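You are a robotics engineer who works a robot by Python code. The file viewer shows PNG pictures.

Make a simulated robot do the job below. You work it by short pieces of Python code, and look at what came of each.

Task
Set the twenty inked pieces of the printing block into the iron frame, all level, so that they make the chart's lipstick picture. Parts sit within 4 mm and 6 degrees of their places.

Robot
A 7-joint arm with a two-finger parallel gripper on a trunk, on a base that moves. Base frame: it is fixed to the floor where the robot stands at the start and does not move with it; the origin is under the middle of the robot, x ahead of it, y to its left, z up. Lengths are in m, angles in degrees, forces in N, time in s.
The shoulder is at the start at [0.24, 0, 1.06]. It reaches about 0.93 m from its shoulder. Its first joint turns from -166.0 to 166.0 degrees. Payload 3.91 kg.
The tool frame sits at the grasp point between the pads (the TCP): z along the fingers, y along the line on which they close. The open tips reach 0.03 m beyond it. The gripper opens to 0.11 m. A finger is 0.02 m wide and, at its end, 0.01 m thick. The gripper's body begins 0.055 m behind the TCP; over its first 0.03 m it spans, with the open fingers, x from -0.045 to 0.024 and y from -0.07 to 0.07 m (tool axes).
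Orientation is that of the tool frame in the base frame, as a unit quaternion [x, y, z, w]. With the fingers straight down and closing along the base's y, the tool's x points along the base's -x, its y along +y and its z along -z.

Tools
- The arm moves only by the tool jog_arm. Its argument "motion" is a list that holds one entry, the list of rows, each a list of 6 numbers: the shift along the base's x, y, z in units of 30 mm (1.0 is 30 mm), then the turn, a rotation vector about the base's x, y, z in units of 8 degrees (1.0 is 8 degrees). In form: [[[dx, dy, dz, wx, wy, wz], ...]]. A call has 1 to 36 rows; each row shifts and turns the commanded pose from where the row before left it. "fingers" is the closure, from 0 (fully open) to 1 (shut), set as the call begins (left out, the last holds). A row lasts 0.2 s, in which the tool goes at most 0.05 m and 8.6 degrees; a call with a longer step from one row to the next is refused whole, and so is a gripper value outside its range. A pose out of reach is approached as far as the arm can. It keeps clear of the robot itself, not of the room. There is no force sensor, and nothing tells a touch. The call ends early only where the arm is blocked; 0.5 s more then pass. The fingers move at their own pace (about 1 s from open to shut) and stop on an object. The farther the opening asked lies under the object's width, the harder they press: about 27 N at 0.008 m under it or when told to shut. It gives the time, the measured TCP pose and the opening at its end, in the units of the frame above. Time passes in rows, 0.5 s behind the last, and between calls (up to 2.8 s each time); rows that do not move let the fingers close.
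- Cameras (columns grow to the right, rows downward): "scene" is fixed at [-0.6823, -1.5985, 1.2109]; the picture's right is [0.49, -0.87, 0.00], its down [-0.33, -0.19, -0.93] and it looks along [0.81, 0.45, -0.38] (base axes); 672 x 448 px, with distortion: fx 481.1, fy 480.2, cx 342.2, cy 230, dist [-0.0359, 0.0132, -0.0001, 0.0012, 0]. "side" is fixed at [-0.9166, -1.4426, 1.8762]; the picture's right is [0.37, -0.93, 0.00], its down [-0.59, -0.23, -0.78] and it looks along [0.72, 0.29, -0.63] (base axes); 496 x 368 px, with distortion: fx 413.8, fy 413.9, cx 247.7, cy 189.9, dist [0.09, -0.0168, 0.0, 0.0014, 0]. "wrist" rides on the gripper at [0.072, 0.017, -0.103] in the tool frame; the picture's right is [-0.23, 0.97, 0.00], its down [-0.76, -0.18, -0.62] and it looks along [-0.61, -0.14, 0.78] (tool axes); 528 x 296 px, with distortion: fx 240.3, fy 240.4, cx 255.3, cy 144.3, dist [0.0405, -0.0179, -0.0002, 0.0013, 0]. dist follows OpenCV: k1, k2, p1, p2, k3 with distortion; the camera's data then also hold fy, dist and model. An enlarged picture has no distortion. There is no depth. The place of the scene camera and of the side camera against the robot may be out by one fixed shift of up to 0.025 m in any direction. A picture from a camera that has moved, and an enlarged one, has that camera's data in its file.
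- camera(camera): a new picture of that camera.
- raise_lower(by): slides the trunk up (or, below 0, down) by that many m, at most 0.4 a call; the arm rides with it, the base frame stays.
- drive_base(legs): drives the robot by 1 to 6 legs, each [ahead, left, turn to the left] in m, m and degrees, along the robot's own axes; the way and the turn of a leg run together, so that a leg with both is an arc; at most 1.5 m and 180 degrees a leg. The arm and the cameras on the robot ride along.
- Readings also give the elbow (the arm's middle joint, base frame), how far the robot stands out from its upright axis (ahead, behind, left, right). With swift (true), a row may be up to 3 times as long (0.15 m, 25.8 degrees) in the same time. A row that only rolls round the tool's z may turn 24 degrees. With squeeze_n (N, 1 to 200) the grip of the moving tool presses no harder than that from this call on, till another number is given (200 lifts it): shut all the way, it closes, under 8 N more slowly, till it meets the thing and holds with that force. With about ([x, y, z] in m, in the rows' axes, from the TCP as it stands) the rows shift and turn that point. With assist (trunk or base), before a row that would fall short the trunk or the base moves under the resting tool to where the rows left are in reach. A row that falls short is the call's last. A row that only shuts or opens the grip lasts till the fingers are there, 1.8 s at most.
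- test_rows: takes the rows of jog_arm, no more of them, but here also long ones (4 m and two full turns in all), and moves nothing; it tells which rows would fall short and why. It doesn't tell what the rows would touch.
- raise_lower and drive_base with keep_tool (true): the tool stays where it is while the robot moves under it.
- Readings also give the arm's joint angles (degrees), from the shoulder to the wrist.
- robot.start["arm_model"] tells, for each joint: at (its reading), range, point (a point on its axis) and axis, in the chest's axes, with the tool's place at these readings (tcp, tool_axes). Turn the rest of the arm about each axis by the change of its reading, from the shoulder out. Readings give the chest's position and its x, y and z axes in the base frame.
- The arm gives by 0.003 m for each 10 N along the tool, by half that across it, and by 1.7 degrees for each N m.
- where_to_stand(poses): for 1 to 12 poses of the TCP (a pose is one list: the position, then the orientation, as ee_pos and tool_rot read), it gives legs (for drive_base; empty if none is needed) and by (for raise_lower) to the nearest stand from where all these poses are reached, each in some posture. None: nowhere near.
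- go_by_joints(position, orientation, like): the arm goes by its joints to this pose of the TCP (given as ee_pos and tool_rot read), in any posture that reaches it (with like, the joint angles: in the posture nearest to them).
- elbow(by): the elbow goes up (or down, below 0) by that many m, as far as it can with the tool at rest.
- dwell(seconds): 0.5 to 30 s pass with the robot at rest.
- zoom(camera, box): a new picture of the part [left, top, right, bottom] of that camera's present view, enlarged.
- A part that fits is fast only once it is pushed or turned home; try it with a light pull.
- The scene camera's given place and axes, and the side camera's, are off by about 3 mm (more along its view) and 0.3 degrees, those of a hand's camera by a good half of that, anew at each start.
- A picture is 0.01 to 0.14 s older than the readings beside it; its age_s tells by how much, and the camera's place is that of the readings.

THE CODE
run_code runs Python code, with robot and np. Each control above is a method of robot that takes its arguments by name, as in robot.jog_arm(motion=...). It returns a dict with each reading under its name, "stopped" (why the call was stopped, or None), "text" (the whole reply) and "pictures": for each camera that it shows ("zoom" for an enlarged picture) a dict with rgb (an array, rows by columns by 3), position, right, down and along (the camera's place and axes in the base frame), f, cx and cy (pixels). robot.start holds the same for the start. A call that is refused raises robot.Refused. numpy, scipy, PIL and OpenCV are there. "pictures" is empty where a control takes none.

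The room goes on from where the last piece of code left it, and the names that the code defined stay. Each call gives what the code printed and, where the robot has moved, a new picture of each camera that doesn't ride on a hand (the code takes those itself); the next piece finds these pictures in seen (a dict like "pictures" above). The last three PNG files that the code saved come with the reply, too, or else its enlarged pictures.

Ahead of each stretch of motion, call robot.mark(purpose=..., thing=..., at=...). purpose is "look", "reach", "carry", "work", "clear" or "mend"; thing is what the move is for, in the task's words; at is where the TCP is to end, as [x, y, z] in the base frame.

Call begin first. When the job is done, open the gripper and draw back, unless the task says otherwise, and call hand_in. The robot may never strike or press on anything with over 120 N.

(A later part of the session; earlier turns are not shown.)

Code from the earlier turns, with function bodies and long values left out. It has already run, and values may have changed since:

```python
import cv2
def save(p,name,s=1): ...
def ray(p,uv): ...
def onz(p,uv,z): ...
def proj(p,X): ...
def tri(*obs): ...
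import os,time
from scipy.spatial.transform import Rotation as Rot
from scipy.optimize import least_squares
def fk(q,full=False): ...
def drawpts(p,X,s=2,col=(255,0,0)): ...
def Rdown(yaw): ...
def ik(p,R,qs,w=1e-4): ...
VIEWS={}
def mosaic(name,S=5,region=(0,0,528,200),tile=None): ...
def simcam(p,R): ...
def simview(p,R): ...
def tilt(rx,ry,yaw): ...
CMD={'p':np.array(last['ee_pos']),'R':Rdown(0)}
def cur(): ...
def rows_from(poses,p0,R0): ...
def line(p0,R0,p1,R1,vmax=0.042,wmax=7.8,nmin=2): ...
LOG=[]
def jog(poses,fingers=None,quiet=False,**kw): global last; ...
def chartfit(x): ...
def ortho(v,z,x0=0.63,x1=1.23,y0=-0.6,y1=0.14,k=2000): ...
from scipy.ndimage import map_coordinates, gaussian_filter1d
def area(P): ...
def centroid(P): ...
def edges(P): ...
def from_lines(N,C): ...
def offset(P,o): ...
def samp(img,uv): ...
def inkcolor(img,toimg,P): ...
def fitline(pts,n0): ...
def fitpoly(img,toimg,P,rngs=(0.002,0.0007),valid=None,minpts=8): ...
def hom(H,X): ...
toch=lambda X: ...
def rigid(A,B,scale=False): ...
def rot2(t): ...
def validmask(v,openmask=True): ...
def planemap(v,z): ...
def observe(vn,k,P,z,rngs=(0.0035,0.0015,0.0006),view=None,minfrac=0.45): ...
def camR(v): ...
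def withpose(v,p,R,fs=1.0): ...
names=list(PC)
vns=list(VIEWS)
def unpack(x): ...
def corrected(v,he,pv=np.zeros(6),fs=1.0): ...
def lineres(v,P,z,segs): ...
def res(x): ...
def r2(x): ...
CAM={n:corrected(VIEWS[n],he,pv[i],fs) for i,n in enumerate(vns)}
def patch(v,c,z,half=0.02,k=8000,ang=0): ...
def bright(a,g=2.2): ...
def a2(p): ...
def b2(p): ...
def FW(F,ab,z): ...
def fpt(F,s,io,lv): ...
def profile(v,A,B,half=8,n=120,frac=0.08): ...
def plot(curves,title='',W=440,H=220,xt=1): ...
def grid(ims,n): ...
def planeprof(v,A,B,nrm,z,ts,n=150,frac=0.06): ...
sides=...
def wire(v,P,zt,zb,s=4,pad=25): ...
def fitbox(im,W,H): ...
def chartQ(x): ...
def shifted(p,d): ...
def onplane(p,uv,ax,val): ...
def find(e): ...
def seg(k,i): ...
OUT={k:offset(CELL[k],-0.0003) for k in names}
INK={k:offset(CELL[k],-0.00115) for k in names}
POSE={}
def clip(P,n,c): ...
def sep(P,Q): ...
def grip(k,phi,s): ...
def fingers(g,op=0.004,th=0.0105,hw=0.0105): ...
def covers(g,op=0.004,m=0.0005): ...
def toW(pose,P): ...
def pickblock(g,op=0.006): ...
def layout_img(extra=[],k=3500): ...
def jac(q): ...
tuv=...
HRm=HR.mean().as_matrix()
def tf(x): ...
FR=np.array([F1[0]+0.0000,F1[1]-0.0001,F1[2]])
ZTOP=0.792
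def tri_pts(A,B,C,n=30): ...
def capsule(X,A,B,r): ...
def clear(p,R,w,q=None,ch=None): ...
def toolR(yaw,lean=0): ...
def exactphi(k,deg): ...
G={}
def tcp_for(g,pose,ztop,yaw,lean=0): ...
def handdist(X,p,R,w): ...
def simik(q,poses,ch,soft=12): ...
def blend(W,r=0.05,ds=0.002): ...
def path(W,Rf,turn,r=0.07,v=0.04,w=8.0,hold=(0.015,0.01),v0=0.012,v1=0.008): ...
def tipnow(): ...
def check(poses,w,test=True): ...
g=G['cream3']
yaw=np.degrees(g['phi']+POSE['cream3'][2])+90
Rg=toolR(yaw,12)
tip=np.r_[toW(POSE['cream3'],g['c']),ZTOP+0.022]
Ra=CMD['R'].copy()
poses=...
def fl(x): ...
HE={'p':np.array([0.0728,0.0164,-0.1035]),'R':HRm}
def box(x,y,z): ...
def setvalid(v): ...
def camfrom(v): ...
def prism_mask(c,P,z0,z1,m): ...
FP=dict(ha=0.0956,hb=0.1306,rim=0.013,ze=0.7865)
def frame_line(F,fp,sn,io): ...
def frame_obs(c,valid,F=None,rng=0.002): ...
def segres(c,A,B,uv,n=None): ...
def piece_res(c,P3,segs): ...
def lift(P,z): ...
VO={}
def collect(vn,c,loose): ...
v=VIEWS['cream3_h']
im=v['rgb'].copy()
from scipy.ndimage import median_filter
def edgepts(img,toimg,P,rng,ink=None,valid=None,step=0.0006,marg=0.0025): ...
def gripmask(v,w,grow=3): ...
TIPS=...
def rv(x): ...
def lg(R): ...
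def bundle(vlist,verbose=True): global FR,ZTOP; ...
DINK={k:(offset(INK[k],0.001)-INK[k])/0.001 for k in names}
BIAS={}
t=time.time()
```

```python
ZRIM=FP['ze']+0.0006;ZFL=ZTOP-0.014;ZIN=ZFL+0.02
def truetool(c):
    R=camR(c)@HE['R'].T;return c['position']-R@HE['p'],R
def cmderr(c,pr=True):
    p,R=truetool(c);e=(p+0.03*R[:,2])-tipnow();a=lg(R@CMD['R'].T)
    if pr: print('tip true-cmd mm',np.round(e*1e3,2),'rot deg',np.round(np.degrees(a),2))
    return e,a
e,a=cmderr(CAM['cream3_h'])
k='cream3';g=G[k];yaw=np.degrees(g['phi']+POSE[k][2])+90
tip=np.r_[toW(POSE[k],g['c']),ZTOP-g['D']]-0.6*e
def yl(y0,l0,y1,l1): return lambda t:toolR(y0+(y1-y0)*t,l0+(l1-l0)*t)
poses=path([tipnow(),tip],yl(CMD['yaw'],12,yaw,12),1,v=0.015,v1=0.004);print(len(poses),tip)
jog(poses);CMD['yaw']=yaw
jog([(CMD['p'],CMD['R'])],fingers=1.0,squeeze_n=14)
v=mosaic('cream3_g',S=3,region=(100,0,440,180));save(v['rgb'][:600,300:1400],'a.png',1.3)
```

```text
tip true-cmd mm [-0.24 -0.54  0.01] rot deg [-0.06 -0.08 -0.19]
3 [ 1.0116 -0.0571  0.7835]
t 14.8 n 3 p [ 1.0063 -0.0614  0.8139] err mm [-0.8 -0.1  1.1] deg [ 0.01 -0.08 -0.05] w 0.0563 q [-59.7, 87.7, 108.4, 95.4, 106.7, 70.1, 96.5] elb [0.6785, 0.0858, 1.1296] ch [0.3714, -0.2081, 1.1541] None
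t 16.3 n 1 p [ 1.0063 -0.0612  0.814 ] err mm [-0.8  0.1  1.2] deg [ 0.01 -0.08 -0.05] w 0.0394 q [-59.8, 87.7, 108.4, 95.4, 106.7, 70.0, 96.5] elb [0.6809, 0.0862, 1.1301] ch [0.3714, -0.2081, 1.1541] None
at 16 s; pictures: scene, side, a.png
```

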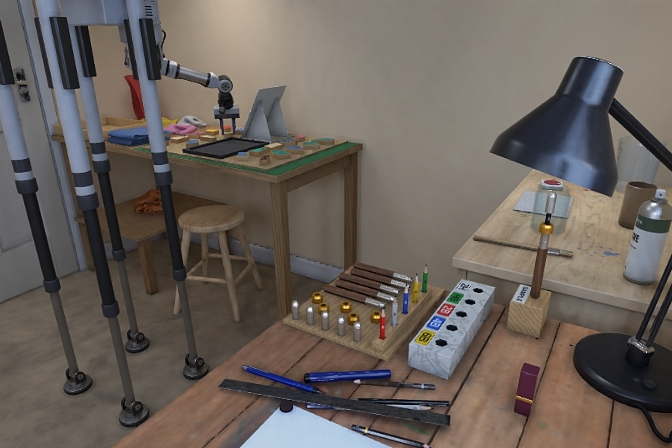

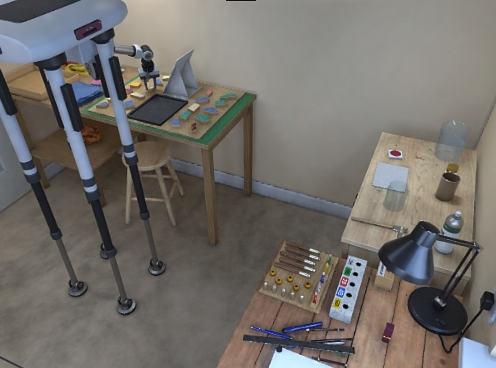

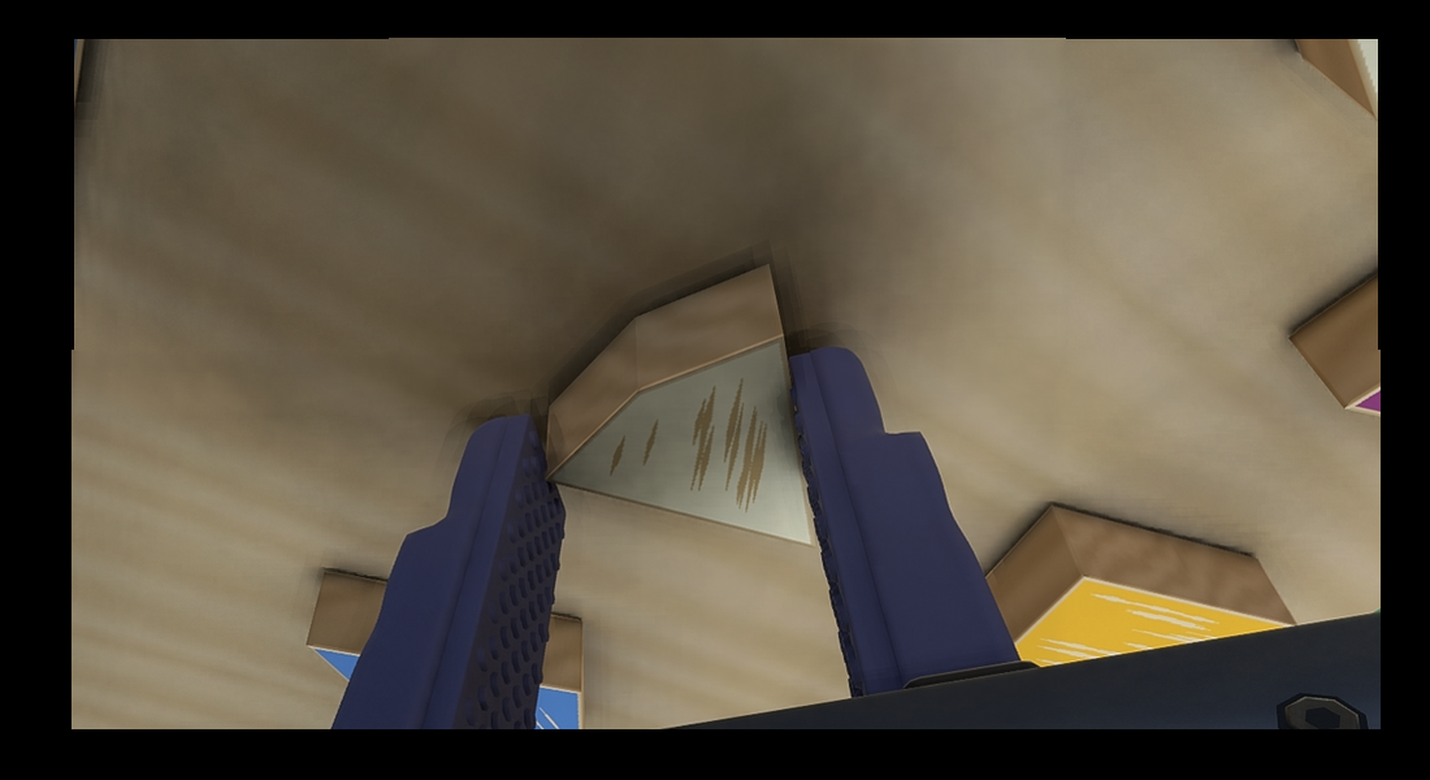

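```python
fam=lambda k:'blue' if k[0]=='b' else k.rstrip('12345')
COL={}
for k,vn in [('yellow','L4'),('purple','L3'),('cream4','L4'),('bB1','L4'),('pink','L1'),('teal1','L1'),('maroon','L2'),('red','L3')]:
    P=toW(POSE[k],INK[k]);c=CAM[vn];c['valid']=VIEWS[vn]['valid'];d,n,L=edges(P);S=[planeprof(c,P[i],P[(i+1)%len(P)],n[i],ZTOP,np.array([-0.0012,0.0004]),frac=0.15) for i in range(len(P))]
    S=np.concatenate([s for s in S if s is not None]);COL[fam(k)]=np.log(np.median(S,0)+12);print(k,np.median(S,0).tolist())
def edgepts2(img,toimg,P,rng,col,valid,step=0.001):
    d,n,L=edges(P);dt=0.00005;ts=np.arange(-rng-0.0009,rng+0.0007,dt);out=[];wv=col[1]-col[0];full=np.linalg.norm(wv);wv=wv/full
    ch0=col[0]-col[0].mean();chd=(col[1]-col[1].mean())-ch0
    for i in range(len(P)):
        m=min(0.002,L[i]*.2);ss=np.arange(m,L[i]-m,step)
        X=P[i]+(ss[:,None]+np.array([-.35,0,.35])*step)[:,:,None,None]*d[i]+ts[None,None,:,None]*n[i]
        uv=toimg(X.reshape(-1,2)).reshape(len(ss),3,len(ts),2);va=samp(valid,uv).min(1)>0.99
        s=np.log(samp(img,uv).mean(1)+12);f=s@wv;gr=gaussian_filter1d(f,2.2,axis=1,order=1,mode='nearest');pts=[]
        chro=s-s.mean(2,keepdims=True)-ch0;al=chro@chd/(chd@chd);pe=np.linalg.norm(chro-al[...,None]*chd,axis=2)
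        for j in range(len(ss)):
            g_=gr[j];pk=np.where((g_[1:-1]>g_[:-2])&(g_[1:-1]>=g_[2:]))[0]+1;best=None
            for a in pk:
                if abs(ts[a])>rng or a<17 or a+8>=len(ts) or not va[j,a-17:a+9].all():continue
                stp=f[j,a+7]-f[j,a-7]
                if stp<0.4*full or abs(al[j,a-17:a-9].mean())>0.45 or pe[j,a-17:a-9].mean()>0.25 or al[j,a+8]-al[j,a-12]<0.25:continue
                if abs(f[j,a-9]-f[j,a-17])>0.3*full: continue
                best=a if best is None or (ts[a]-ts[best])>0.0013 else best
            if best is not None:
                a=best;pts.append(P[i]+ss[j]*d[i]+(ts[a]+dt*0.5*(g_[a-1]-g_[a+1])/(g_[a-1]-2*g_[a]+g_[a+1]))*n[i])
        out.append(np.array(pts).reshape(-1,2))
    return out
def obs3(c,valid,k,Rp,tp,rngs=(0.002,0.0006)):
    """edges of piece k whose top plane is tp+Rp@(a,b,0) in the frame of camera c"""
    P=INK[k].copy();X3=lift(P,0)@Rp.T+tp
    if ((X3-c['position'])@c['along']).min()<0.025: return {}
    f=lambda X:proj(c,lift(X,0)@Rp.T+tp);wv=np.random.RandomState(0).dirichlet(np.ones(len(P))*0.5,200)
    if (samp(valid,f(wv@P))>0.99).mean()<0.12: return {}
    for rng in rngs:
        E=edgepts2(c['rgb'],f,P,rng,COL[fam(k)],valid);d,n,L=edges(P);N=[];C=[];IN=[]
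        for i,e in enumerate(E):
            g=False
            if len(e)>=7:
                nn,cc,inl=fitline(e,n[i]);sp=np.ptp(e[inl]@d[i]) if inl.sum() else 0;g=inl.sum()>=max(7,0.5*len(e)) and sp>0.007 and inl.sum()>0.45*sp/0.001 and nn@n[i]>0.996
            if g and sp<0.4*L[i]: m=e[inl].mean(0);N.append(n[i]);C.append(n[i]@m)
            elif g: N.append(nn);C.append(cc)
            else: N.append(n[i]);C.append(n[i]@P[i])
            IN.append((e[inl],nn,cc) if g else None)
        P=from_lines(N,C)
    segs={}
    for i,e in enumerate(IN):
        if e is not None:
            e,nn,cc=e;dd=np.array([-nn[1],nn[0]]);a,b=np.percentile(e@dd,[15,85]);segs[i]=f(np.array([nn*cc+dd*a,nn*cc+dd*b]))
    return segs
def Rz(t): return rv([0,0,t])
STATE={k:'loose' for k in names};HELD={}
def zof(k): return ZTOP if STATE[k]=='loose' else ZIN
def heldW(p,R,H=None):
    H=H or HELD;return R@H['R'],p+R@H['t']
def solve(vn,free=(),sig=(0.0015,0.03),held=False,hsig=(0.001,0.00025,0.006,0.02),update=True,draw=None,rngs=(0.002,0.0006),zfree=()):
    v=VIEWS[vn];setvalid(v);c0=camfrom(v);Rd=camR(v)@rv(HE['dr']);pd=v['position']+camR(v)@HE['dp']
    pp=c0['position']*0.7+pd*0.3;Rp=rv(0.65*lg(Rd@camR(c0).T))@camR(c0);c=withpose(v,pp,Rp)
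    hk=HELD['k'] if held else None;ks=[k for k in names if k!=hk];x=None
    pose={k:POSE[k].copy() for k in ks};H=dict(HELD) if held else None;zz={k:zof(k) for k in ks}
    for it in range(2):
        val=v['valid'].copy();tp,tR=truetool(c);hs={}
        if held:
            Rw,tw=heldW(tp,tR,H);hs=obs3(c,val,hk,Rw,tw,rngs=rngs if it==0 else (0.0007,0.0005));m=np.zeros(val.shape,np.uint8);O=offset(OUT[hk],0.0012 if it==0 else 0.0004)
            cv2.fillConvexPoly(m,cv2.convexHull(proj(c,np.r_[lift(O,0),lift(O,-0.02)]@Rw.T+tw).astype(np.int32)),1);val=val*(1-m)
        po={}
        for k in ks:
            s=obs3(c,val,k,Rz(pose[k][2]),np.r_[pose[k][:2],zz[k]],rngs=rngs if it==0 else (0.0007,0.0005))
            if len(s)>=1: po[k]=s
        m=np.zeros(val.shape,np.uint8)
        for k in ks: prism_mask(c,offset(toW(pose[k],OUT[k]),0.0008),zz[k]-0.02,zz[k],m)
        fo=frame_obs(c,val*(1-m),rng=0.002 if it==0 else 0.0008);kk=list(po)
        def un(x):
            cc=withpose(v,pp+x[:3],rv(x[3:6])@Rp);HH=None
            if held: cen=np.r_[centroid(OUT[hk]),0];Rn=HELD['R']@rv(x[9:12]);HH=dict(k=hk,R=Rn,t=HELD['t']+HELD['R']@(cen+x[6:9])-Rn@cen)
            ps={}
            for i,k in enumerate(kk):
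                y=x[13+5*i:18+5*i];cen=centroid(OUT[k]);th=POSE[k][2]+y[2];ps[k]=(np.r_[toW(POSE[k],cen)+y[:2]-rot2(th)@cen,th],y[3],zof(k)+y[4])
            return cc,HH,ps
        def res(x,split=False):
            cc,HH,ps=un(x);r={}
            for k in kk:
                P3=lift(toW(ps[k][0],INK[k]+DINK[k]*ps[k][1]),ps[k][2]);r[k]=piece_res(cc,P3,po[k])/np.hypot(0.3,0.0001*cc['f']/np.linalg.norm(P3.mean(0)-pp))
            if held and hs:
                Rw,tw=heldW(*truetool(cc),HH);P3=lift(INK[hk]+DINK[hk]*x[12],0)@Rw.T+tw;r['held']=piece_res(cc,P3,hs)/np.hypot(0.3,0.0001*cc['f']/0.15)
            for sn,io,uv in fo:
                A,B,nn=frame_line(FR,FP,sn,io);A,B=lift(np.array([A,B]),FP['ze']);r[sn+io]=segres(cc,A,B,uv,nn)/np.hypot(0.4,0.00012*cc['f']/0.2)
            if split: return r
            pr=[x[:3]/0.0005,x[3:6]/np.radians(0.07),x[6:13]/[hsig[0],hsig[0],hsig[1],hsig[2],hsig[2],hsig[3],0.00015]]
            for i,k in enumerate(kk):
                s_=sig if k in free else ((0.0003,0.004) if STATE[k]=='loose' else (0.00025,0.004));pr.append(x[13+5*i:18+5*i]/[s_[0],s_[0],s_[1],0.00015,0.002 if k in zfree else 0.00003])
            return np.concatenate(list(r.values())+pr)
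        r=least_squares(res,np.zeros(13+5*len(kk)) if x is None or len(x)!=13+5*len(kk) else x,x_scale=0.001,loss='soft_l1',f_scale=2.5);x=r.x
        c,H,ps=un(x)
        for k in kk: pose[k]=ps[k][0];zz[k]=ps[k][2]
    rs=res(x,True);sd=np.sqrt(np.diag(np.linalg.inv(r.jac.T@r.jac)))
    print(vn,'cam d',np.round(x[:3]*1e3,2),'sd',np.round(sd[:3]*1e3,2),np.round(np.degrees(x[3:6]),2),'|',' '.join(f"{k}:{len(a)//2}({np.abs(a).max():.1f})" for k,a in rs.items()))
    if held: print('  in-hand change mm',np.round(x[6:9]*1e3,2),'deg',np.round(np.degrees(x[9:12]),2),'sd',np.round(sd[6:9]*1e3,2),'bias %.2f'%(x[12]*1e3))
    for i,k in enumerate(kk):
        y=x[13+5*i:18+5*i]
        if k in free or np.hypot(*y[:2])>0.0004: print('  ',k,'moved mm',np.round(y[:2]*1e3,2),'deg %.2f'%np.degrees(y[2]),'bias %.2f dz %.2f'%(y[3]*1e3,y[4]*1e3),'sd',np.round(sd[13+5*i:15+5*i]*1e3,2))
    CAM[vn]=c;VO[vn]=dict(p=po,f=fo,h=hs,state=dict(STATE),pose={k:pose[k].copy() for k in kk},H=H,z=zz)
    if update:
        for k in kk:
            if k in free or len(po[k])>=3: POSE[k]=pose[k]
        if held: HELD.update(H)
    if draw:
        im=bright(v['rgb'],1.25)
        for s in list(po.values())+[hs]+[{0:f_[2]} for f_ in fo]:
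            for u in s.values(): 
                for a in u: cv2.circle(im,tuple((a*16).astype(int)),32,(255,0,0),-1,cv2.LINE_AA,4)
        ys,xs=np.where(v['rgb'].sum(2)>0);save(im[ys.min():ys.max(),xs.min():xs.max()],draw)
    return c
c=solve('cream3_h',free=['cream3'],update=False,draw='a.png')
c=solve('cream3_g',free=['cream3'],draw='b.png');cmderr(c)
def takeheld(k,c):
    p,R=truetool(c);HELD.update(k=k,R=R.T@Rz(POSE[k][2]),t=R.T@(np.r_[POSE[k][:2],zof(k)]-p));tip=p+0.03*R[:,2]
    print('grip depth mm %.2f'%((zof(k)-tip[2])*1e3),'grip centre off mm',np.round(R.T@(np.r_[toW(POSE[k],G[k]['c']),tip[2]]-tip)*1e3,2))
takeheld('cream3',c)
```

```text
yellow [[215.0, 172.0, 58.0], [193.5, 175.0, 135.0]]
purple [[127.0, 63.0, 112.0], [179.0, 153.0, 145.0]]
cream4 [[205.0, 205.0, 183.0], [177.5, 166.0, 136.0]]
bB1 [[81.0, 127.0, 192.0], [168.0, 167.0, 165.0]]
pink [[150.0, 88.0, 114.0], [142.0, 106.0, 107.0]]
teal1 [[40.0, 113.0, 116.0], [118.0, 132.0, 119.0]]
maroon [[53.0, 35.0, 39.0], [132.0, 119.0, 104.0]]
red [[179.0, 40.0, 42.0], [200.0, 135.0, 116.5]]
cream3_h cam d [-0.05  0.03  0.24] sd [0.28 0.29 0.28] [ 0.06  0.03 -0.03] | yellow:2(0.3) purple:4(0.6) bB1:3(0.4) cream3:4(0.2) cream4:1(0.1)
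   cream3 moved mm [0.08 0.  ] deg -0.04 bias 0.09 dz 0.00 sd [0.21 0.2 ]
cream3_g cam d [ 0.26 -0.4  -0.37] sd [0.35 0.43 0.38] [-0.03  0.   -0.02] | yellow:2(0.3) cream3:3(0.4)
   cream3 moved mm [-0.14 -0.33] deg -0.55 bias 0.02 dz -0.00 sd [0.38 0.39]
tip true-cmd mm [-0.43 -0.1   1.02] rot deg [-0.05 -0.06 -0.15]
grip depth mm 5.99 grip centre off mm [ 0.33 -0.51 -0.07]
at 16 s; pictures: a.png, b.png
```

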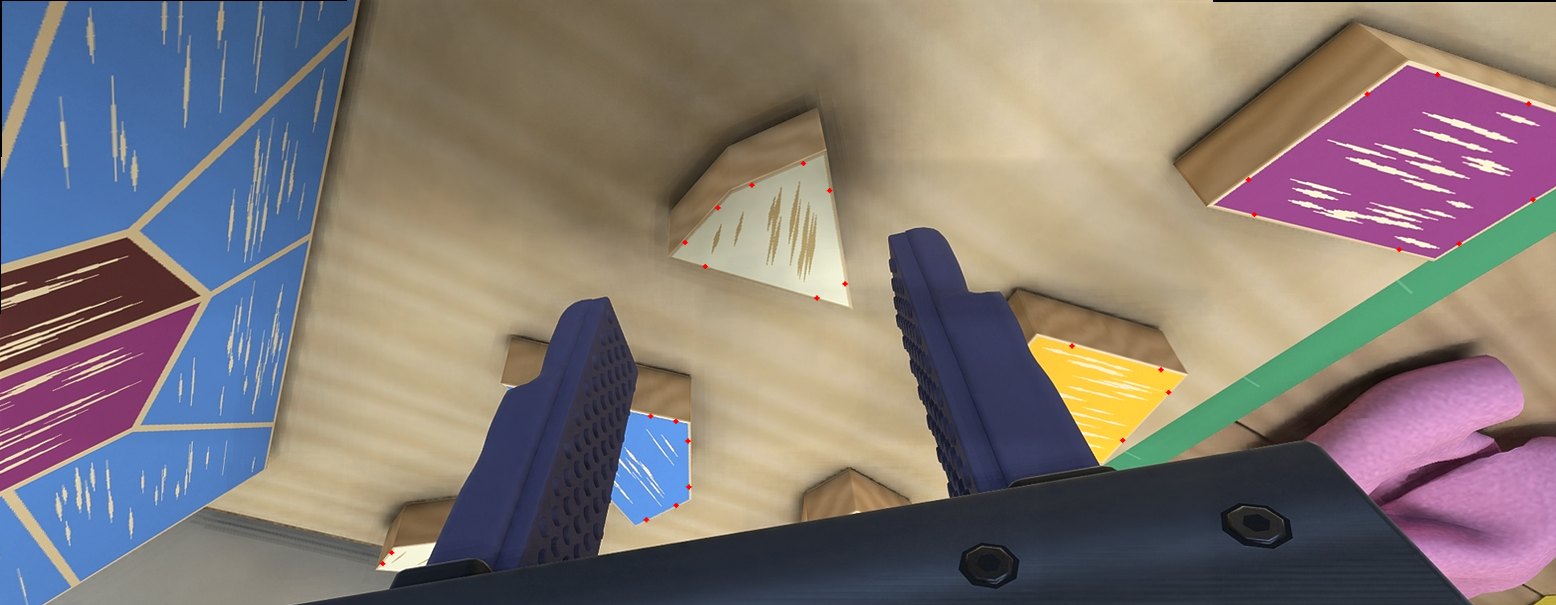

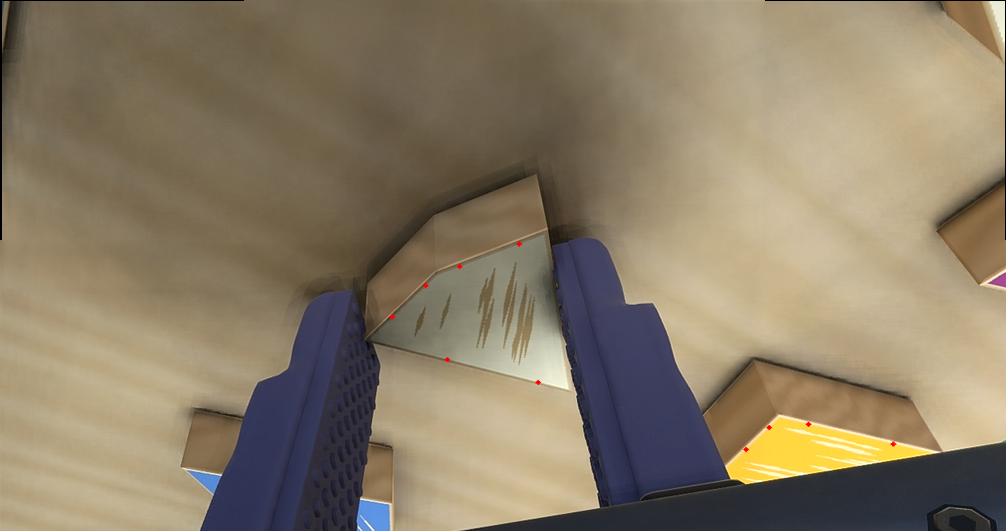

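```python
OFF={}
for k in names:
    c_=centroid(OUT[k]);P=OUT[k];da=0.0007*(1 if P[:,0].max()>0.094 else -1 if P[:,0].min()<-0.094 else 0)
    db=0.0007 if P[:,1].max()>0.129 else -0.0007 if P[:,1].min()<-0.129 else np.interp(c_[1],[-0.06,-0.01,0.08],[-0.0001,0.0002,0.0006])
    OFF[k]=np.array([da,db])
OFF['cream3'][0]=-0.0002;OFF['bB1'][0]=-0.0003;OFF['bB2'][0]=0.0002;OFF['purple'][0]=-0.0003;OFF['maroon'][0]=0.0003
def toF(pose):   # world pose -> (da,db,dtheta) in frame coords
    return np.r_[rot2(-FR[2])@(pose[:2]-FR[:2]),(pose[2]-FR[2]+np.pi)%(2*np.pi)-np.pi]
def devF(k,pose):
    f=toF(pose);c_=centroid(OUT[k]);return np.r_[toW(f,c_)-c_,f[2]]
def poseW(k,d):  # centroid shift and turn in frame coords -> world pose
    c_=centroid(OUT[k]);t=c_+d[:2]-rot2(d[2])@c_;return np.r_[toW(FR,t),FR[2]+d[2]]
def gapsof(k,d,others=None,near=0.008):
    P=toW(toF(poseW(k,d)),OUT[k]);g={'L':FP['ha']+P[:,0].min(),'R':FP['ha']-P[:,0].max(),'T':FP['hb']-P[:,1].max(),'B':FP['hb']+P[:,1].min()}
    for j in (others if others is not None else [j for j in names if STATE[j]=='placed' and j!=k]): g[j]=sep(P,toW(toF(POSE[j]),OUT[j]))
    return g if near is None else {a:b for a,b in g.items() if b<near}
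def gs(g): return ' '.join(f'{a}:{b*1e3:.2f}' for a,b in g.items())
def target(k,want=0.0005,wall=0.0003):
    d0=np.r_[OFF[k],0];keys=list(gapsof(k,d0,near=0.004));oth=[j for j in keys if len(j)>1]
    def f(x):
        g=gapsof(k,d0+x*[1e-3,1e-3,0.01],oth,None);return np.r_[x*[0.25,0.25,0.35],[min(0,g[j]-(wall if len(j)==1 else want))*1e3 for j in keys]]
    return d0+least_squares(f,np.zeros(3),diff_step=None).x*[1e-3,1e-3,0.01]
def standoff(k,d,need=0.0025):
    keys=list(gapsof(k,d,near=0.012));oth=[j for j in keys if len(j)>1];best=(-1,np.zeros(2))
    for r_ in np.arange(0.003,0.0101,0.001):
        for a in np.radians(np.arange(0,360,10)):
            o=r_*np.array([np.cos(a),np.sin(a)]);m=min(gapsof(k,d+np.r_[o,0],oth,None).values())
            if m>best[0]+1e-5:best=(m,o)
        if best[0]>=need:break
    return best
def toolfor(k,d,ztop):
    """tool pose that puts the held piece level at frame deviation d with its top at ztop"""
    pw=poseW(k,d);R=Rz(pw[2])@HELD['R'].T;return np.r_[pw[:2],ztop]-R@HELD['t'],R
def yawlean(R,ref):
    y=np.degrees(np.arctan2(R[1,1],R[0,1]))-90;y=ref+(y-ref+180)%360-180;return y
def turnto(R0,R1,dyaw):
    Rr=Rz(-np.radians(dyaw))@R1;e=lg(Rr@R0.T)
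    return lambda t:Rz(np.radians(dyaw)*t)@rv(e*t)@R0
k='cream3';d=target(k);m,o=standoff(k,d,0.004);print(d,gs(gapsof(k,d)),m,o)
p1,R1=toolfor(k,d+np.r_[o,0],ZIN+0.003);t1=p1+0.03*R1[:,2];y1=yawlean(R1,32);t0=tipnow()
zc=0.84
W=[t0,np.r_[t0[:2],zc],np.array([0.925,-0.105,zc]),np.r_[t1[:2],zc],t1]
poses=path(W,turnto(CMD['R'],R1,y1-CMD['yaw']),abs(y1-CMD['yaw']),r=[0.03,0.05,0.025],hold=(0.025,0.03))
def lowcheck(poses,k):
    """least clearance of the held piece from other pieces and the rim, along the path"""
    worst=(1,None);pp=[(CMD['p'],CMD['R'])]+poses
    for (pa,Ra),(pb,Rb) in zip(pp,pp[1:]):
        for t in(0.34,0.67,1):
            Rw,tw=heldW(pa+(pb-pa)*t,rv(lg(Rb@Ra.T)*t)@Ra);X=lift(OUT[k],-0.02)@Rw.T+tw;zb=X[:,2].min();P=X[:,:2]
            for j in names:
                if j!=k and zb-zof(j)<0.02:
                    s=max(sep(P,toW(POSE[j],OUT[j])),zb-zof(j));worst=min(worst,(s,j))
            Pf=(P-FR[:2])@rot2(FR[2]);h=np.array([FP['ha'],FP['hb']]);ins=(h-np.abs(Pf).max(0)).min();outs=max((Pf.min(0)-h).max(),(-Pf.max(0)-h).max())-FP['rim']
            worst=min(worst,(max(ins,outs,zb-ZRIM),'rim'))
    print('held piece clear %.1f mm of %s'%(worst[0]*1e3,worst[1]));return worst[0]
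print(check(poses,0.04));lowcheck(poses,k)
```

```text
[-0.0002  0.0007  0.    ] T:0.34 0.00434193763427157 [-0.    -0.004]
rows 9 clear 15 mm body at row 6 end 18 q end [-53.  89. 110. 116. 112.  75.  80.] margins [98. 30. 37. 28. 52. 38. 75.] max step 8.0
every row is in reach
(np.float64(0.014946829683954835), True)
held piece clear 4.3 mm of rim
at 16 s; pictures: scene, side
```

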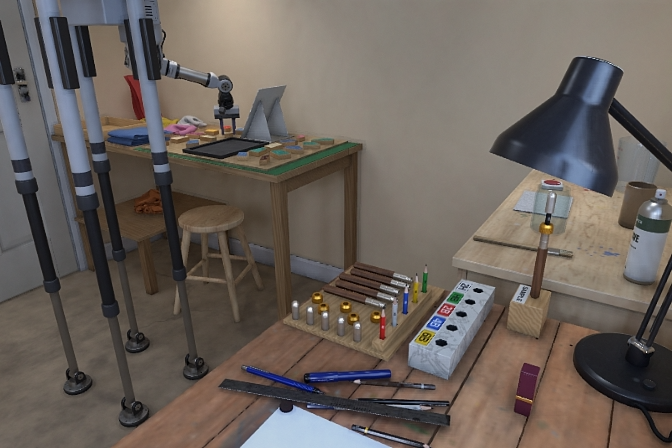

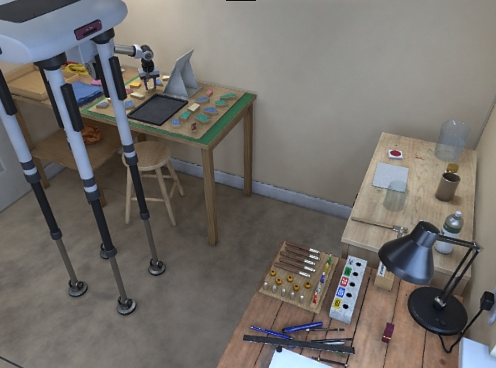

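```python
robot.mark(purpose='carry',thing='the small cream piece of the top row',at=fl(toolfor(k,d,ZIN)[0]))
jog(poses);CMD['yaw']=y1
v=mosaic('cream3_p',S=3,region=(0,0,528,205))
c=solve('cream3_p',held=True,draw='a.png');cmderr(c)
def heldnow(c,pr=True):
    Rw,tw=heldW(*truetool(c));k=HELD['k'];cen=tw+Rw@np.r_[centroid(OUT[k]),0];th=np.arctan2(Rw[1,0],Rw[0,0]);pose=np.r_[cen[:2]-rot2(th)@centroid(OUT[k]),th]
    d=devF(k,pose);tl=np.degrees(lg(Rw@Rz(-th))[:2])
    if pr: print('  held',k,'dev a,b mm',np.round(d[:2]*1e3,2),'deg %.2f'%np.degrees(d[2]),'above seat mm %.2f'%((cen[2]-ZIN)*1e3),'tilt',np.round(tl,2),'gaps',gs(gapsof(k,d)))
    return d,cen[2]-ZIN,tl
heldnow(c)
save(robot.zoom(camera='scene',box=[175,60,300,160])['pictures']['zoom'],'b.png',1.6)
```

```text
t 18.6 n 9 p [ 0.9297 -0.2123  0.8232] err mm [ 0.5 -0.9  0.4] deg [-0.05  0.3   0.2 ] w 0.0397 q [-53.0, 89.5, 109.2, 115.9, 111.2, 74.7, 79.8] elb [0.7138, 0.0563, 1.1353] ch [0.3712, -0.2086, 1.1492] None
cream3_p cam d [-0.41  0.74  0.34] sd [0.15 0.18 0.13] [ 0.   -0.01 -0.  ] | purple:2(0.7) cream2:3(0.3) pink:2(0.4) held:3(0.1) rightout:1(0.2) topin:1(0.3) topout:1(0.2) leftin:1(0.8) leftout:1(1.2)
  in-hand change mm [-0.06 -0.06  0.  ] deg [0.02 0.   0.02] sd [0.23 0.25 0.24] bias 0.01
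tip true-cmd mm [-0.42 -0.62  1.1 ] rot deg [-0.06  0.26  0.11]
  held cream3 dev a,b mm [ 0.37 -3.74] deg 0.13 above seat mm 4.11 tilt [-0.06  0.23] gaps T:4.73
at 19 s; pictures: scene, side, a.png, b.png
```

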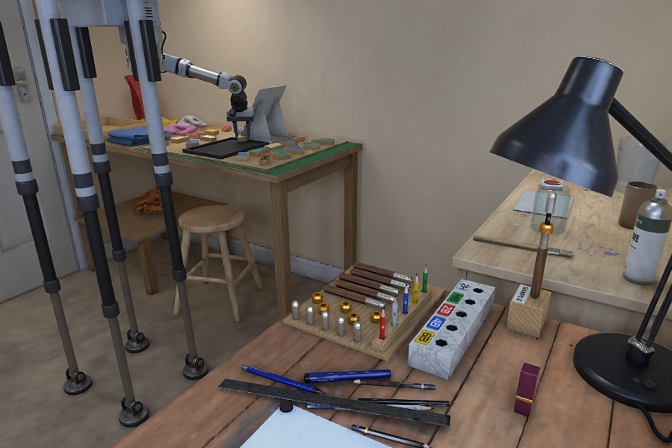

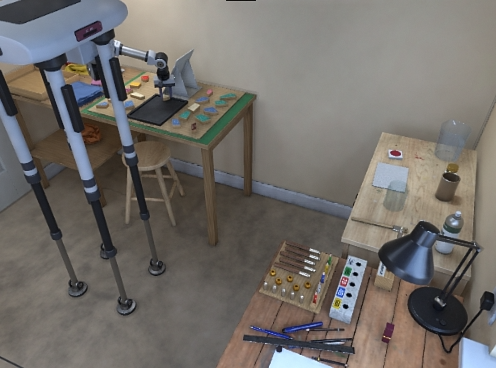

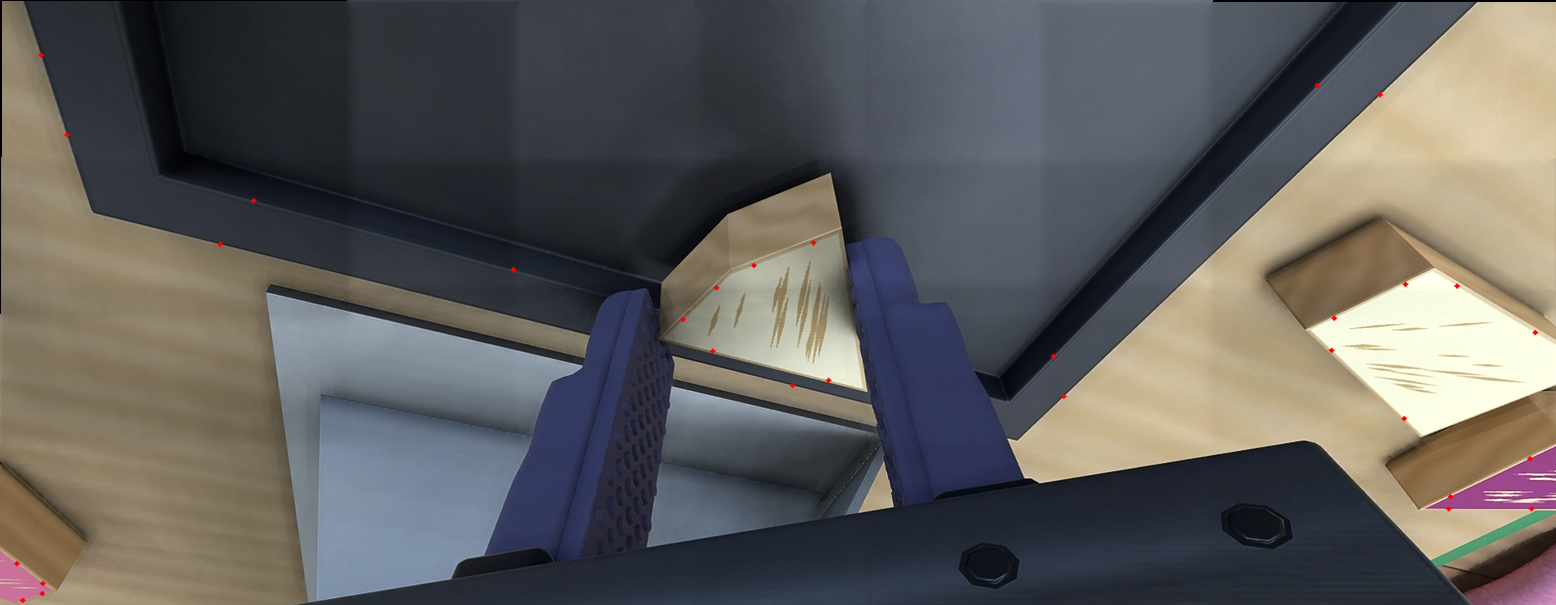

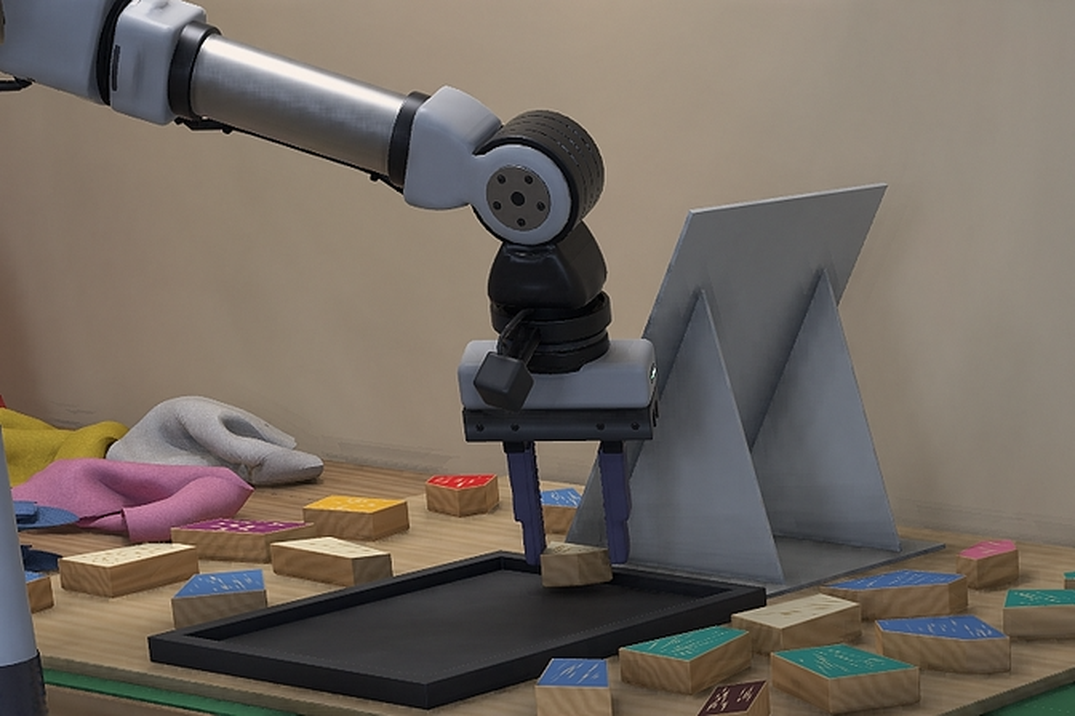

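```python
ims=[]
for vn,sn in[('cream3_p','left'),('cream3_p','top'),('cream3_p','right'),('L4','right'),('L3','right'),('L1','left')]:
    c_=CAM[vn];A,B,nn=frame_line(FR,FP,sn,'in');zs=np.arange(0.772,0.788,0.0001);X=np.linspace(A,B,200)[10:-10]
    U=np.concatenate([lift(X,z)[:,None] for z in zs],1);fr=((U-c_['position'])@c_['along']).min(1)>0.03;U=U[fr];uv=proj(c_,U.reshape(-1,3)).reshape(len(U),-1,2);ok=samp(VIEWS[vn]['valid'],uv).min(1)>0.99;s=samp(c_['rgb'],uv[ok]).mean(2);s=s[s.max(1)<110]
    if len(s)>3: ims.append(plot([(zs*1e3-770,np.median(s/s.mean(1,keepdims=True),0))],vn+sn))
save(grid(ims,3),'a.png');print(ZFL,ZRIM)
```

```text
0.7764670442491876 0.7855023830516065
at 19 s; pictures: a.png
```

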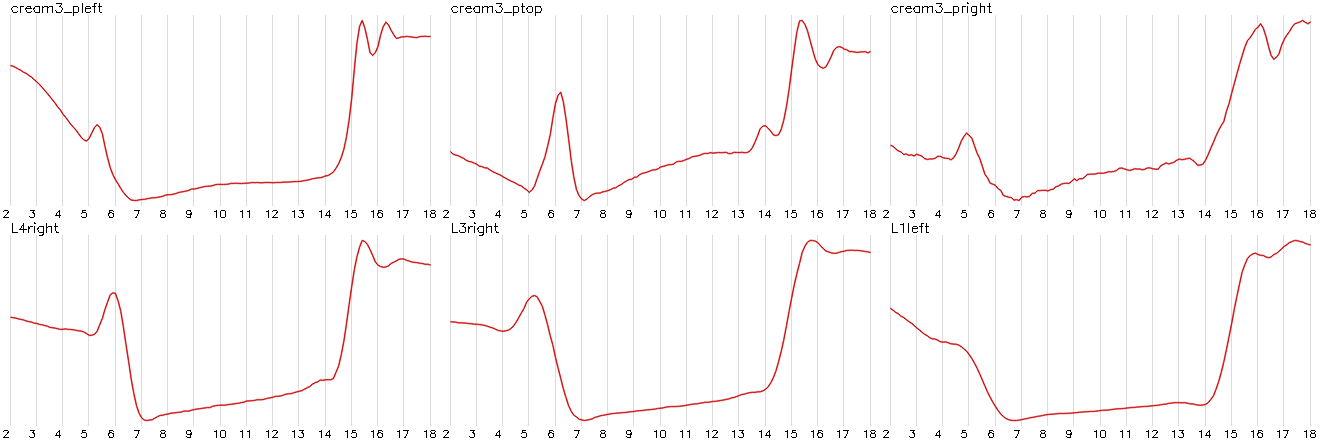

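```python
ZFL=0.776;ZIN=0.796
def relmove(c,k,d,ztop):
    p,R=truetool(c);p1,R1=toolfor(k,d,ztop);dR=R1@R.T;Rn=dR@CMD['R'];t=tipnow()+(p1+0.03*R1[:,2])-(p+0.03*R[:,2])
    return t,Rn
def tp(t,R): return (t-0.03*R[:,2],R)
def slide_down(c,k,d,dz=0.0):
    t1,R1=relmove(c,k,d,ZIN+dz);t0=tipnow();mid=np.r_[t1[:2],min(t0[2],t1[2]+0.0018)];Rm=rv(lg(R1@CMD['R'].T)*0.7)@CMD['R']
    P=[tp(t0+(mid-t0)*0.65,Rm),tp(mid,R1),tp(t1,R1)];print('move mm',np.round((t1-t0)*1e3,2),'deg',np.round(np.degrees(lg(R1@CMD['R'].T)),2))
    jog(P);CMD['yaw']=yawlean(R1,CMD['yaw'])
slide_down(c,k,d)
v=mosaic('cream3_s',S=3,region=(0,0,528,205))
c=solve('cream3_s',held=True,draw='a.png');cmderr(c);heldnow(c)
```

```text
move mm [ 4.47  0.39 -4.57] deg [ 0.06 -0.23 -0.13]
t 19.4 n 3 p [ 0.9341 -0.2101  0.8191] err mm [0.5 0.9 0.9] deg [0.17 0.02 0.22] w 0.0397 q [-52.6, 89.2, 109.7, 115.0, 111.9, 74.3, 80.0] elb [0.7161, 0.0582, 1.1328] ch [0.371, -0.2085, 1.1493] None
cream3_s cam d [ 0.06 -0.02  0.26] sd [0.28 0.25 0.28] [-0.01 -0.01  0.01] | purple:2(0.5) cream2:3(0.2) held:3(0.2) topin:1(0.2) topout:1(0.2) leftin:1(0.8) leftout:1(0.9)
  in-hand change mm [-0.01 -0.01  0.  ] deg [ 0.02  0.   -0.01] sd [0.23 0.25 0.24] bias 0.01
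tip true-cmd mm [0.26 0.9  1.1 ] rot deg [0.12 0.08 0.2 ]
  held cream3 dev a,b mm [-1.72  1.28] deg 0.08 above seat mm 0.01 tilt [ 0.18 -0.2 ] gaps T:-0.27
at 19 s; pictures: scene, side, a.png
```

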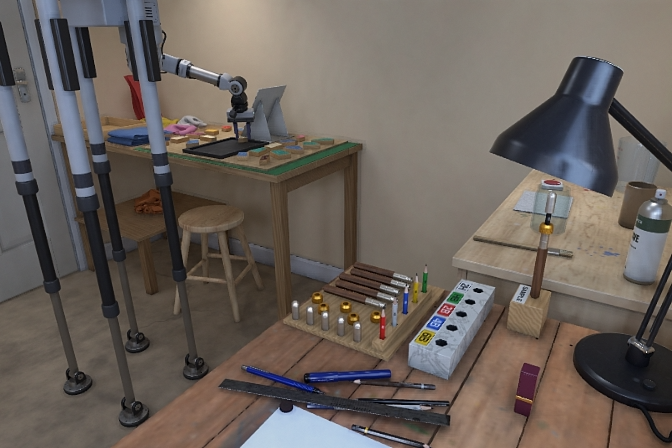

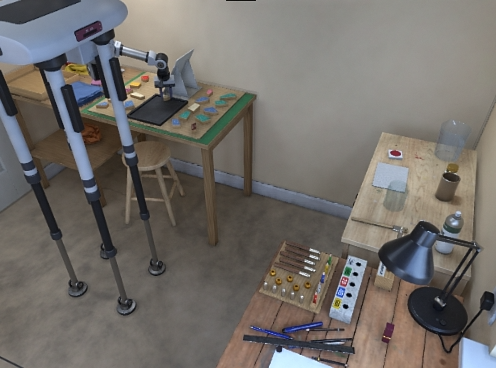

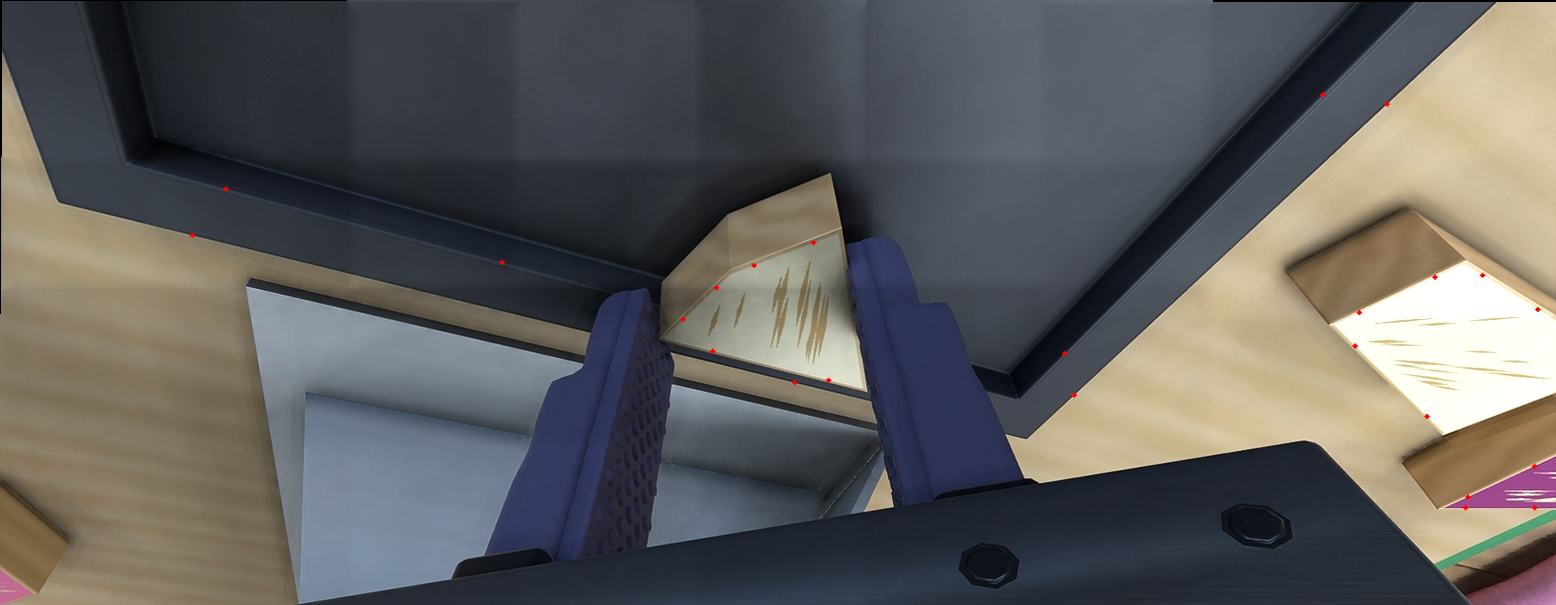

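```python
last=robot.dwell(seconds=0.5);print(last['t'],last['ee_pos'],last['tool_rot'],last['joint angles'],CMD['p'])
v=mosaic('cream3_s2',S=3,region=(0,0,528,205))
c=solve('cream3_s2',held=True);cmderr(c);heldnow(c)
for p_,R_,r_ in LOG:
    q=np.array(r_['joint angles']);p,R,J=jac(q);Rm=Rot.from_quat(r_['tool_rot']).as_matrix();e=np.r_[np.array(r_['ee_pos'])-p_,lg(Rm@R_.T)]
    print(r_['t'],q,'dq',np.round(np.degrees(np.linalg.pinv(J)@e),2),'fk-read',np.round((p+r_['chest position']-r_['ee_pos'])*1e3,1),r_['trunk travel left (down, up)'])
```

```text
19.9 [0.9341, -0.2101, 0.8191] [-0.278, 0.955, 0.03, 0.103] [-52.6, 89.2, 109.7, 115.0, 111.9, 74.3, 80.0] [ 0.9336 -0.211   0.8182]
cream3_s2 cam d [0.14 0.02 0.19] sd [0.28 0.25 0.28] [-0.01 -0.01  0.  ] | purple:2(0.5) cream2:3(0.2) held:3(0.2) topin:1(0.1) topout:1(0.3) leftin:1(0.8) leftout:1(0.9)
  in-hand change mm [-0.   -0.01  0.  ] deg [ 0.02  0.   -0.01] sd [0.23 0.25 0.24] bias 0.01
tip true-cmd mm [0.36 0.92 1.05] rot deg [0.12 0.07 0.19]
  held cream3 dev a,b mm [-1.75  1.37] deg 0.05 above seat mm -0.05 tilt [ 0.18 -0.22] gaps T:-0.35
6.0 [-27.  108.   62.3 123.4  59.1 101.2  66.1] dq [-0.3  -0.21 -0.34  0.13 -0.07 -0.04  0.2 ] fk-read [-0.1 -1.5 -0.2] [-0.665, 0.017]
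7.8 [-76.5 102.3  59.6 140.8  52.7 100.3  99.2] dq [-0.2  -0.28 -0.17  0.32  0.06 -0.05  0.25] fk-read [ 0.6 -0.2  0.5] [-0.665, 0.017]
9.7 [-107.6  105.3   62.9  123.7   61.4  102.5  147. ] dq [-0.23 -0.2  -0.2  -0.08 -0.22  0.05  0.21] fk-read [ 0.8 -1.2  0.4] [-0.665, 0.017]
11.3 [-83.1  91.4  72.1  88.   54.2 102.1 168.8] dq [ 0.21  0.04 -0.06 -0.39 -0.24  0.38  0.32] fk-read [ 1.4 -2.3  0.8] [-0.665, 0.017]
13.7 [-60.4  90.  106.   97.3 104.5  72.3  96.5] dq [-0.02 -0.07 -0.01  0.11  0.   -0.07 -0.08] fk-read [ 1.2 -0.9  1.3] [-0.665, 0.017]
14.8 [-59.7  87.7 108.4  95.4 106.7  70.1  96.5] dq [-0.16  0.11 -0.04  0.31  0.04  0.01 -0.09] fk-read [ 1.2 -0.7 -0.1] [-0.665, 0.017]
16.3 [-59.8  87.7 108.4  95.4 106.7  70.   96.5] dq [-0.18  0.12 -0.05  0.3   0.03  0.01 -0.06] fk-read [ 1.2 -0.2 -0.2] [-0.665, 0.017]
18.6 [-53.   89.5 109.2 115.9 111.2  74.7  79.8] dq [ 0.22 -0.03 -0.15 -0.28 -0.44  0.19  0.02] fk-read [-0.3 -0.6  0.1] [-0.665, 0.017]
19.4 [-52.6  89.2 109.7 115.  111.9  74.3  80. ] dq [ 0.03  0.11 -0.07 -0.08 -0.12  0.19 -0.1 ] fk-read [-0.6 -1.4 -0.5] [-0.665, 0.017]
at 20 s; pictures: scene, side, 178_zoom.png, 179_zoom.png, 180_zoom.png
```

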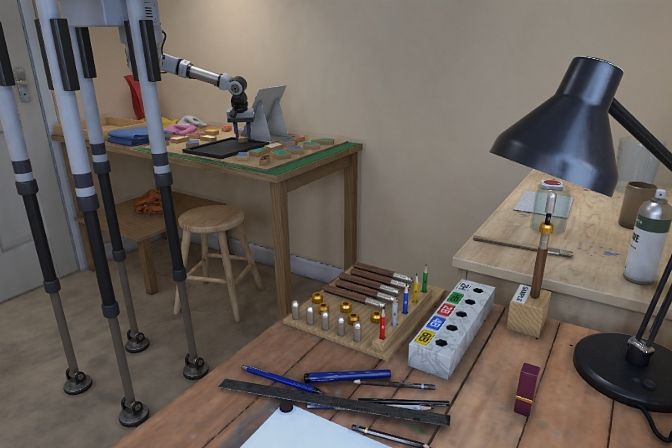

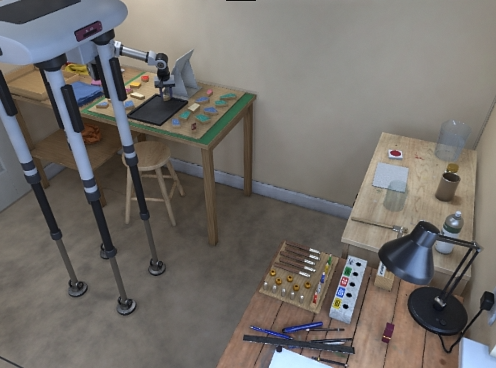

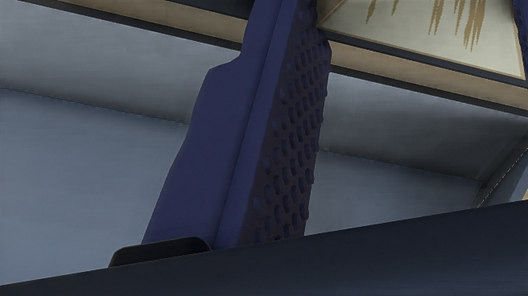

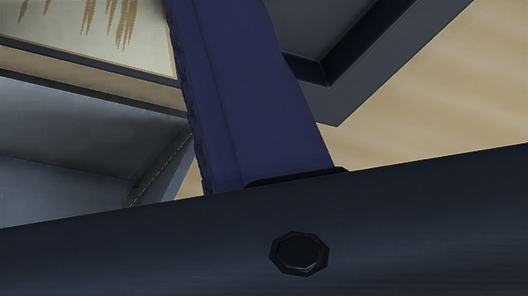

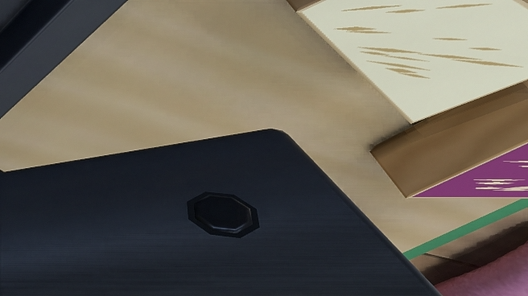

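```python
def nudge(c,k,d,dz=0.0,n=2,gain=1.0):
    t1,R1=relmove(c,k,d,ZIN+dz);t0=tipnow();e=lg(R1@CMD['R'].T)*gain;t1=t0+(t1-t0)*gain;print('move mm',np.round((t1-t0)*1e3,2),'deg',np.round(np.degrees(e),2))
    jog([tp(t0+(t1-t0)*a,rv(e*a)@CMD['R']) for a in np.linspace(0,1,n+1)[1:]]);CMD['yaw']=yawlean(CMD['R'],CMD['yaw'])
PATHS=[]
_jog=jog
def jog(poses,**kw):
    PATHS.append(dict(q0=np.array(last['joint angles']),ch=np.array(last['chest position']),start=(CMD['p'].copy(),CMD['R'].copy()),poses=poses,log=len(LOG)))
    return _jog(poses,**kw)
nudge(c,k,d+[0,0.0002,0])
v=mosaic('cream3_s3',S=3,region=(0,0,528,205))
c=solve('cream3_s3',held=True,draw='a.png');cmderr(c);heldnow(c)
```

```text
move mm [-0.56 -1.55  0.05] deg [-0.18  0.22 -0.05]
t 20.5 n 2 p [ 0.9338 -0.2131  0.8183] err mm [ 0.7 -0.6 -0. ] deg [-0.33 -0.15 -0.15] w 0.0397 q [-52.8, 89.1, 109.6, 115.1, 111.8, 73.9, 80.4] elb [0.7162, 0.0567, 1.1327] ch [0.371, -0.2086, 1.1493] None
cream3_s3 cam d [0.14 0.78 0.53] sd [0.17 0.32 0.22] [ 0.09 -0.05  0.05] | cream2:3(0.3) pink:2(0.3) held:3(0.2) topin:1(0.3) topout:1(0.4) leftin:1(1.3) leftout:1(1.2)
  in-hand change mm [ 0.02 -0.    0.  ] deg [ 0.01 -0.01 -0.01] sd [0.23 0.25 0.24] bias 0.00
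tip true-cmd mm [0.48 0.82 1.1 ] rot deg [-0.18 -0.13 -0.07]
  held cream3 dev a,b mm [-0.13  1.02] deg -0.27 above seat mm 0.02 tilt [-0.3 -0.2] gaps T:-0.10
at 20 s; pictures: scene, side, a.png
```

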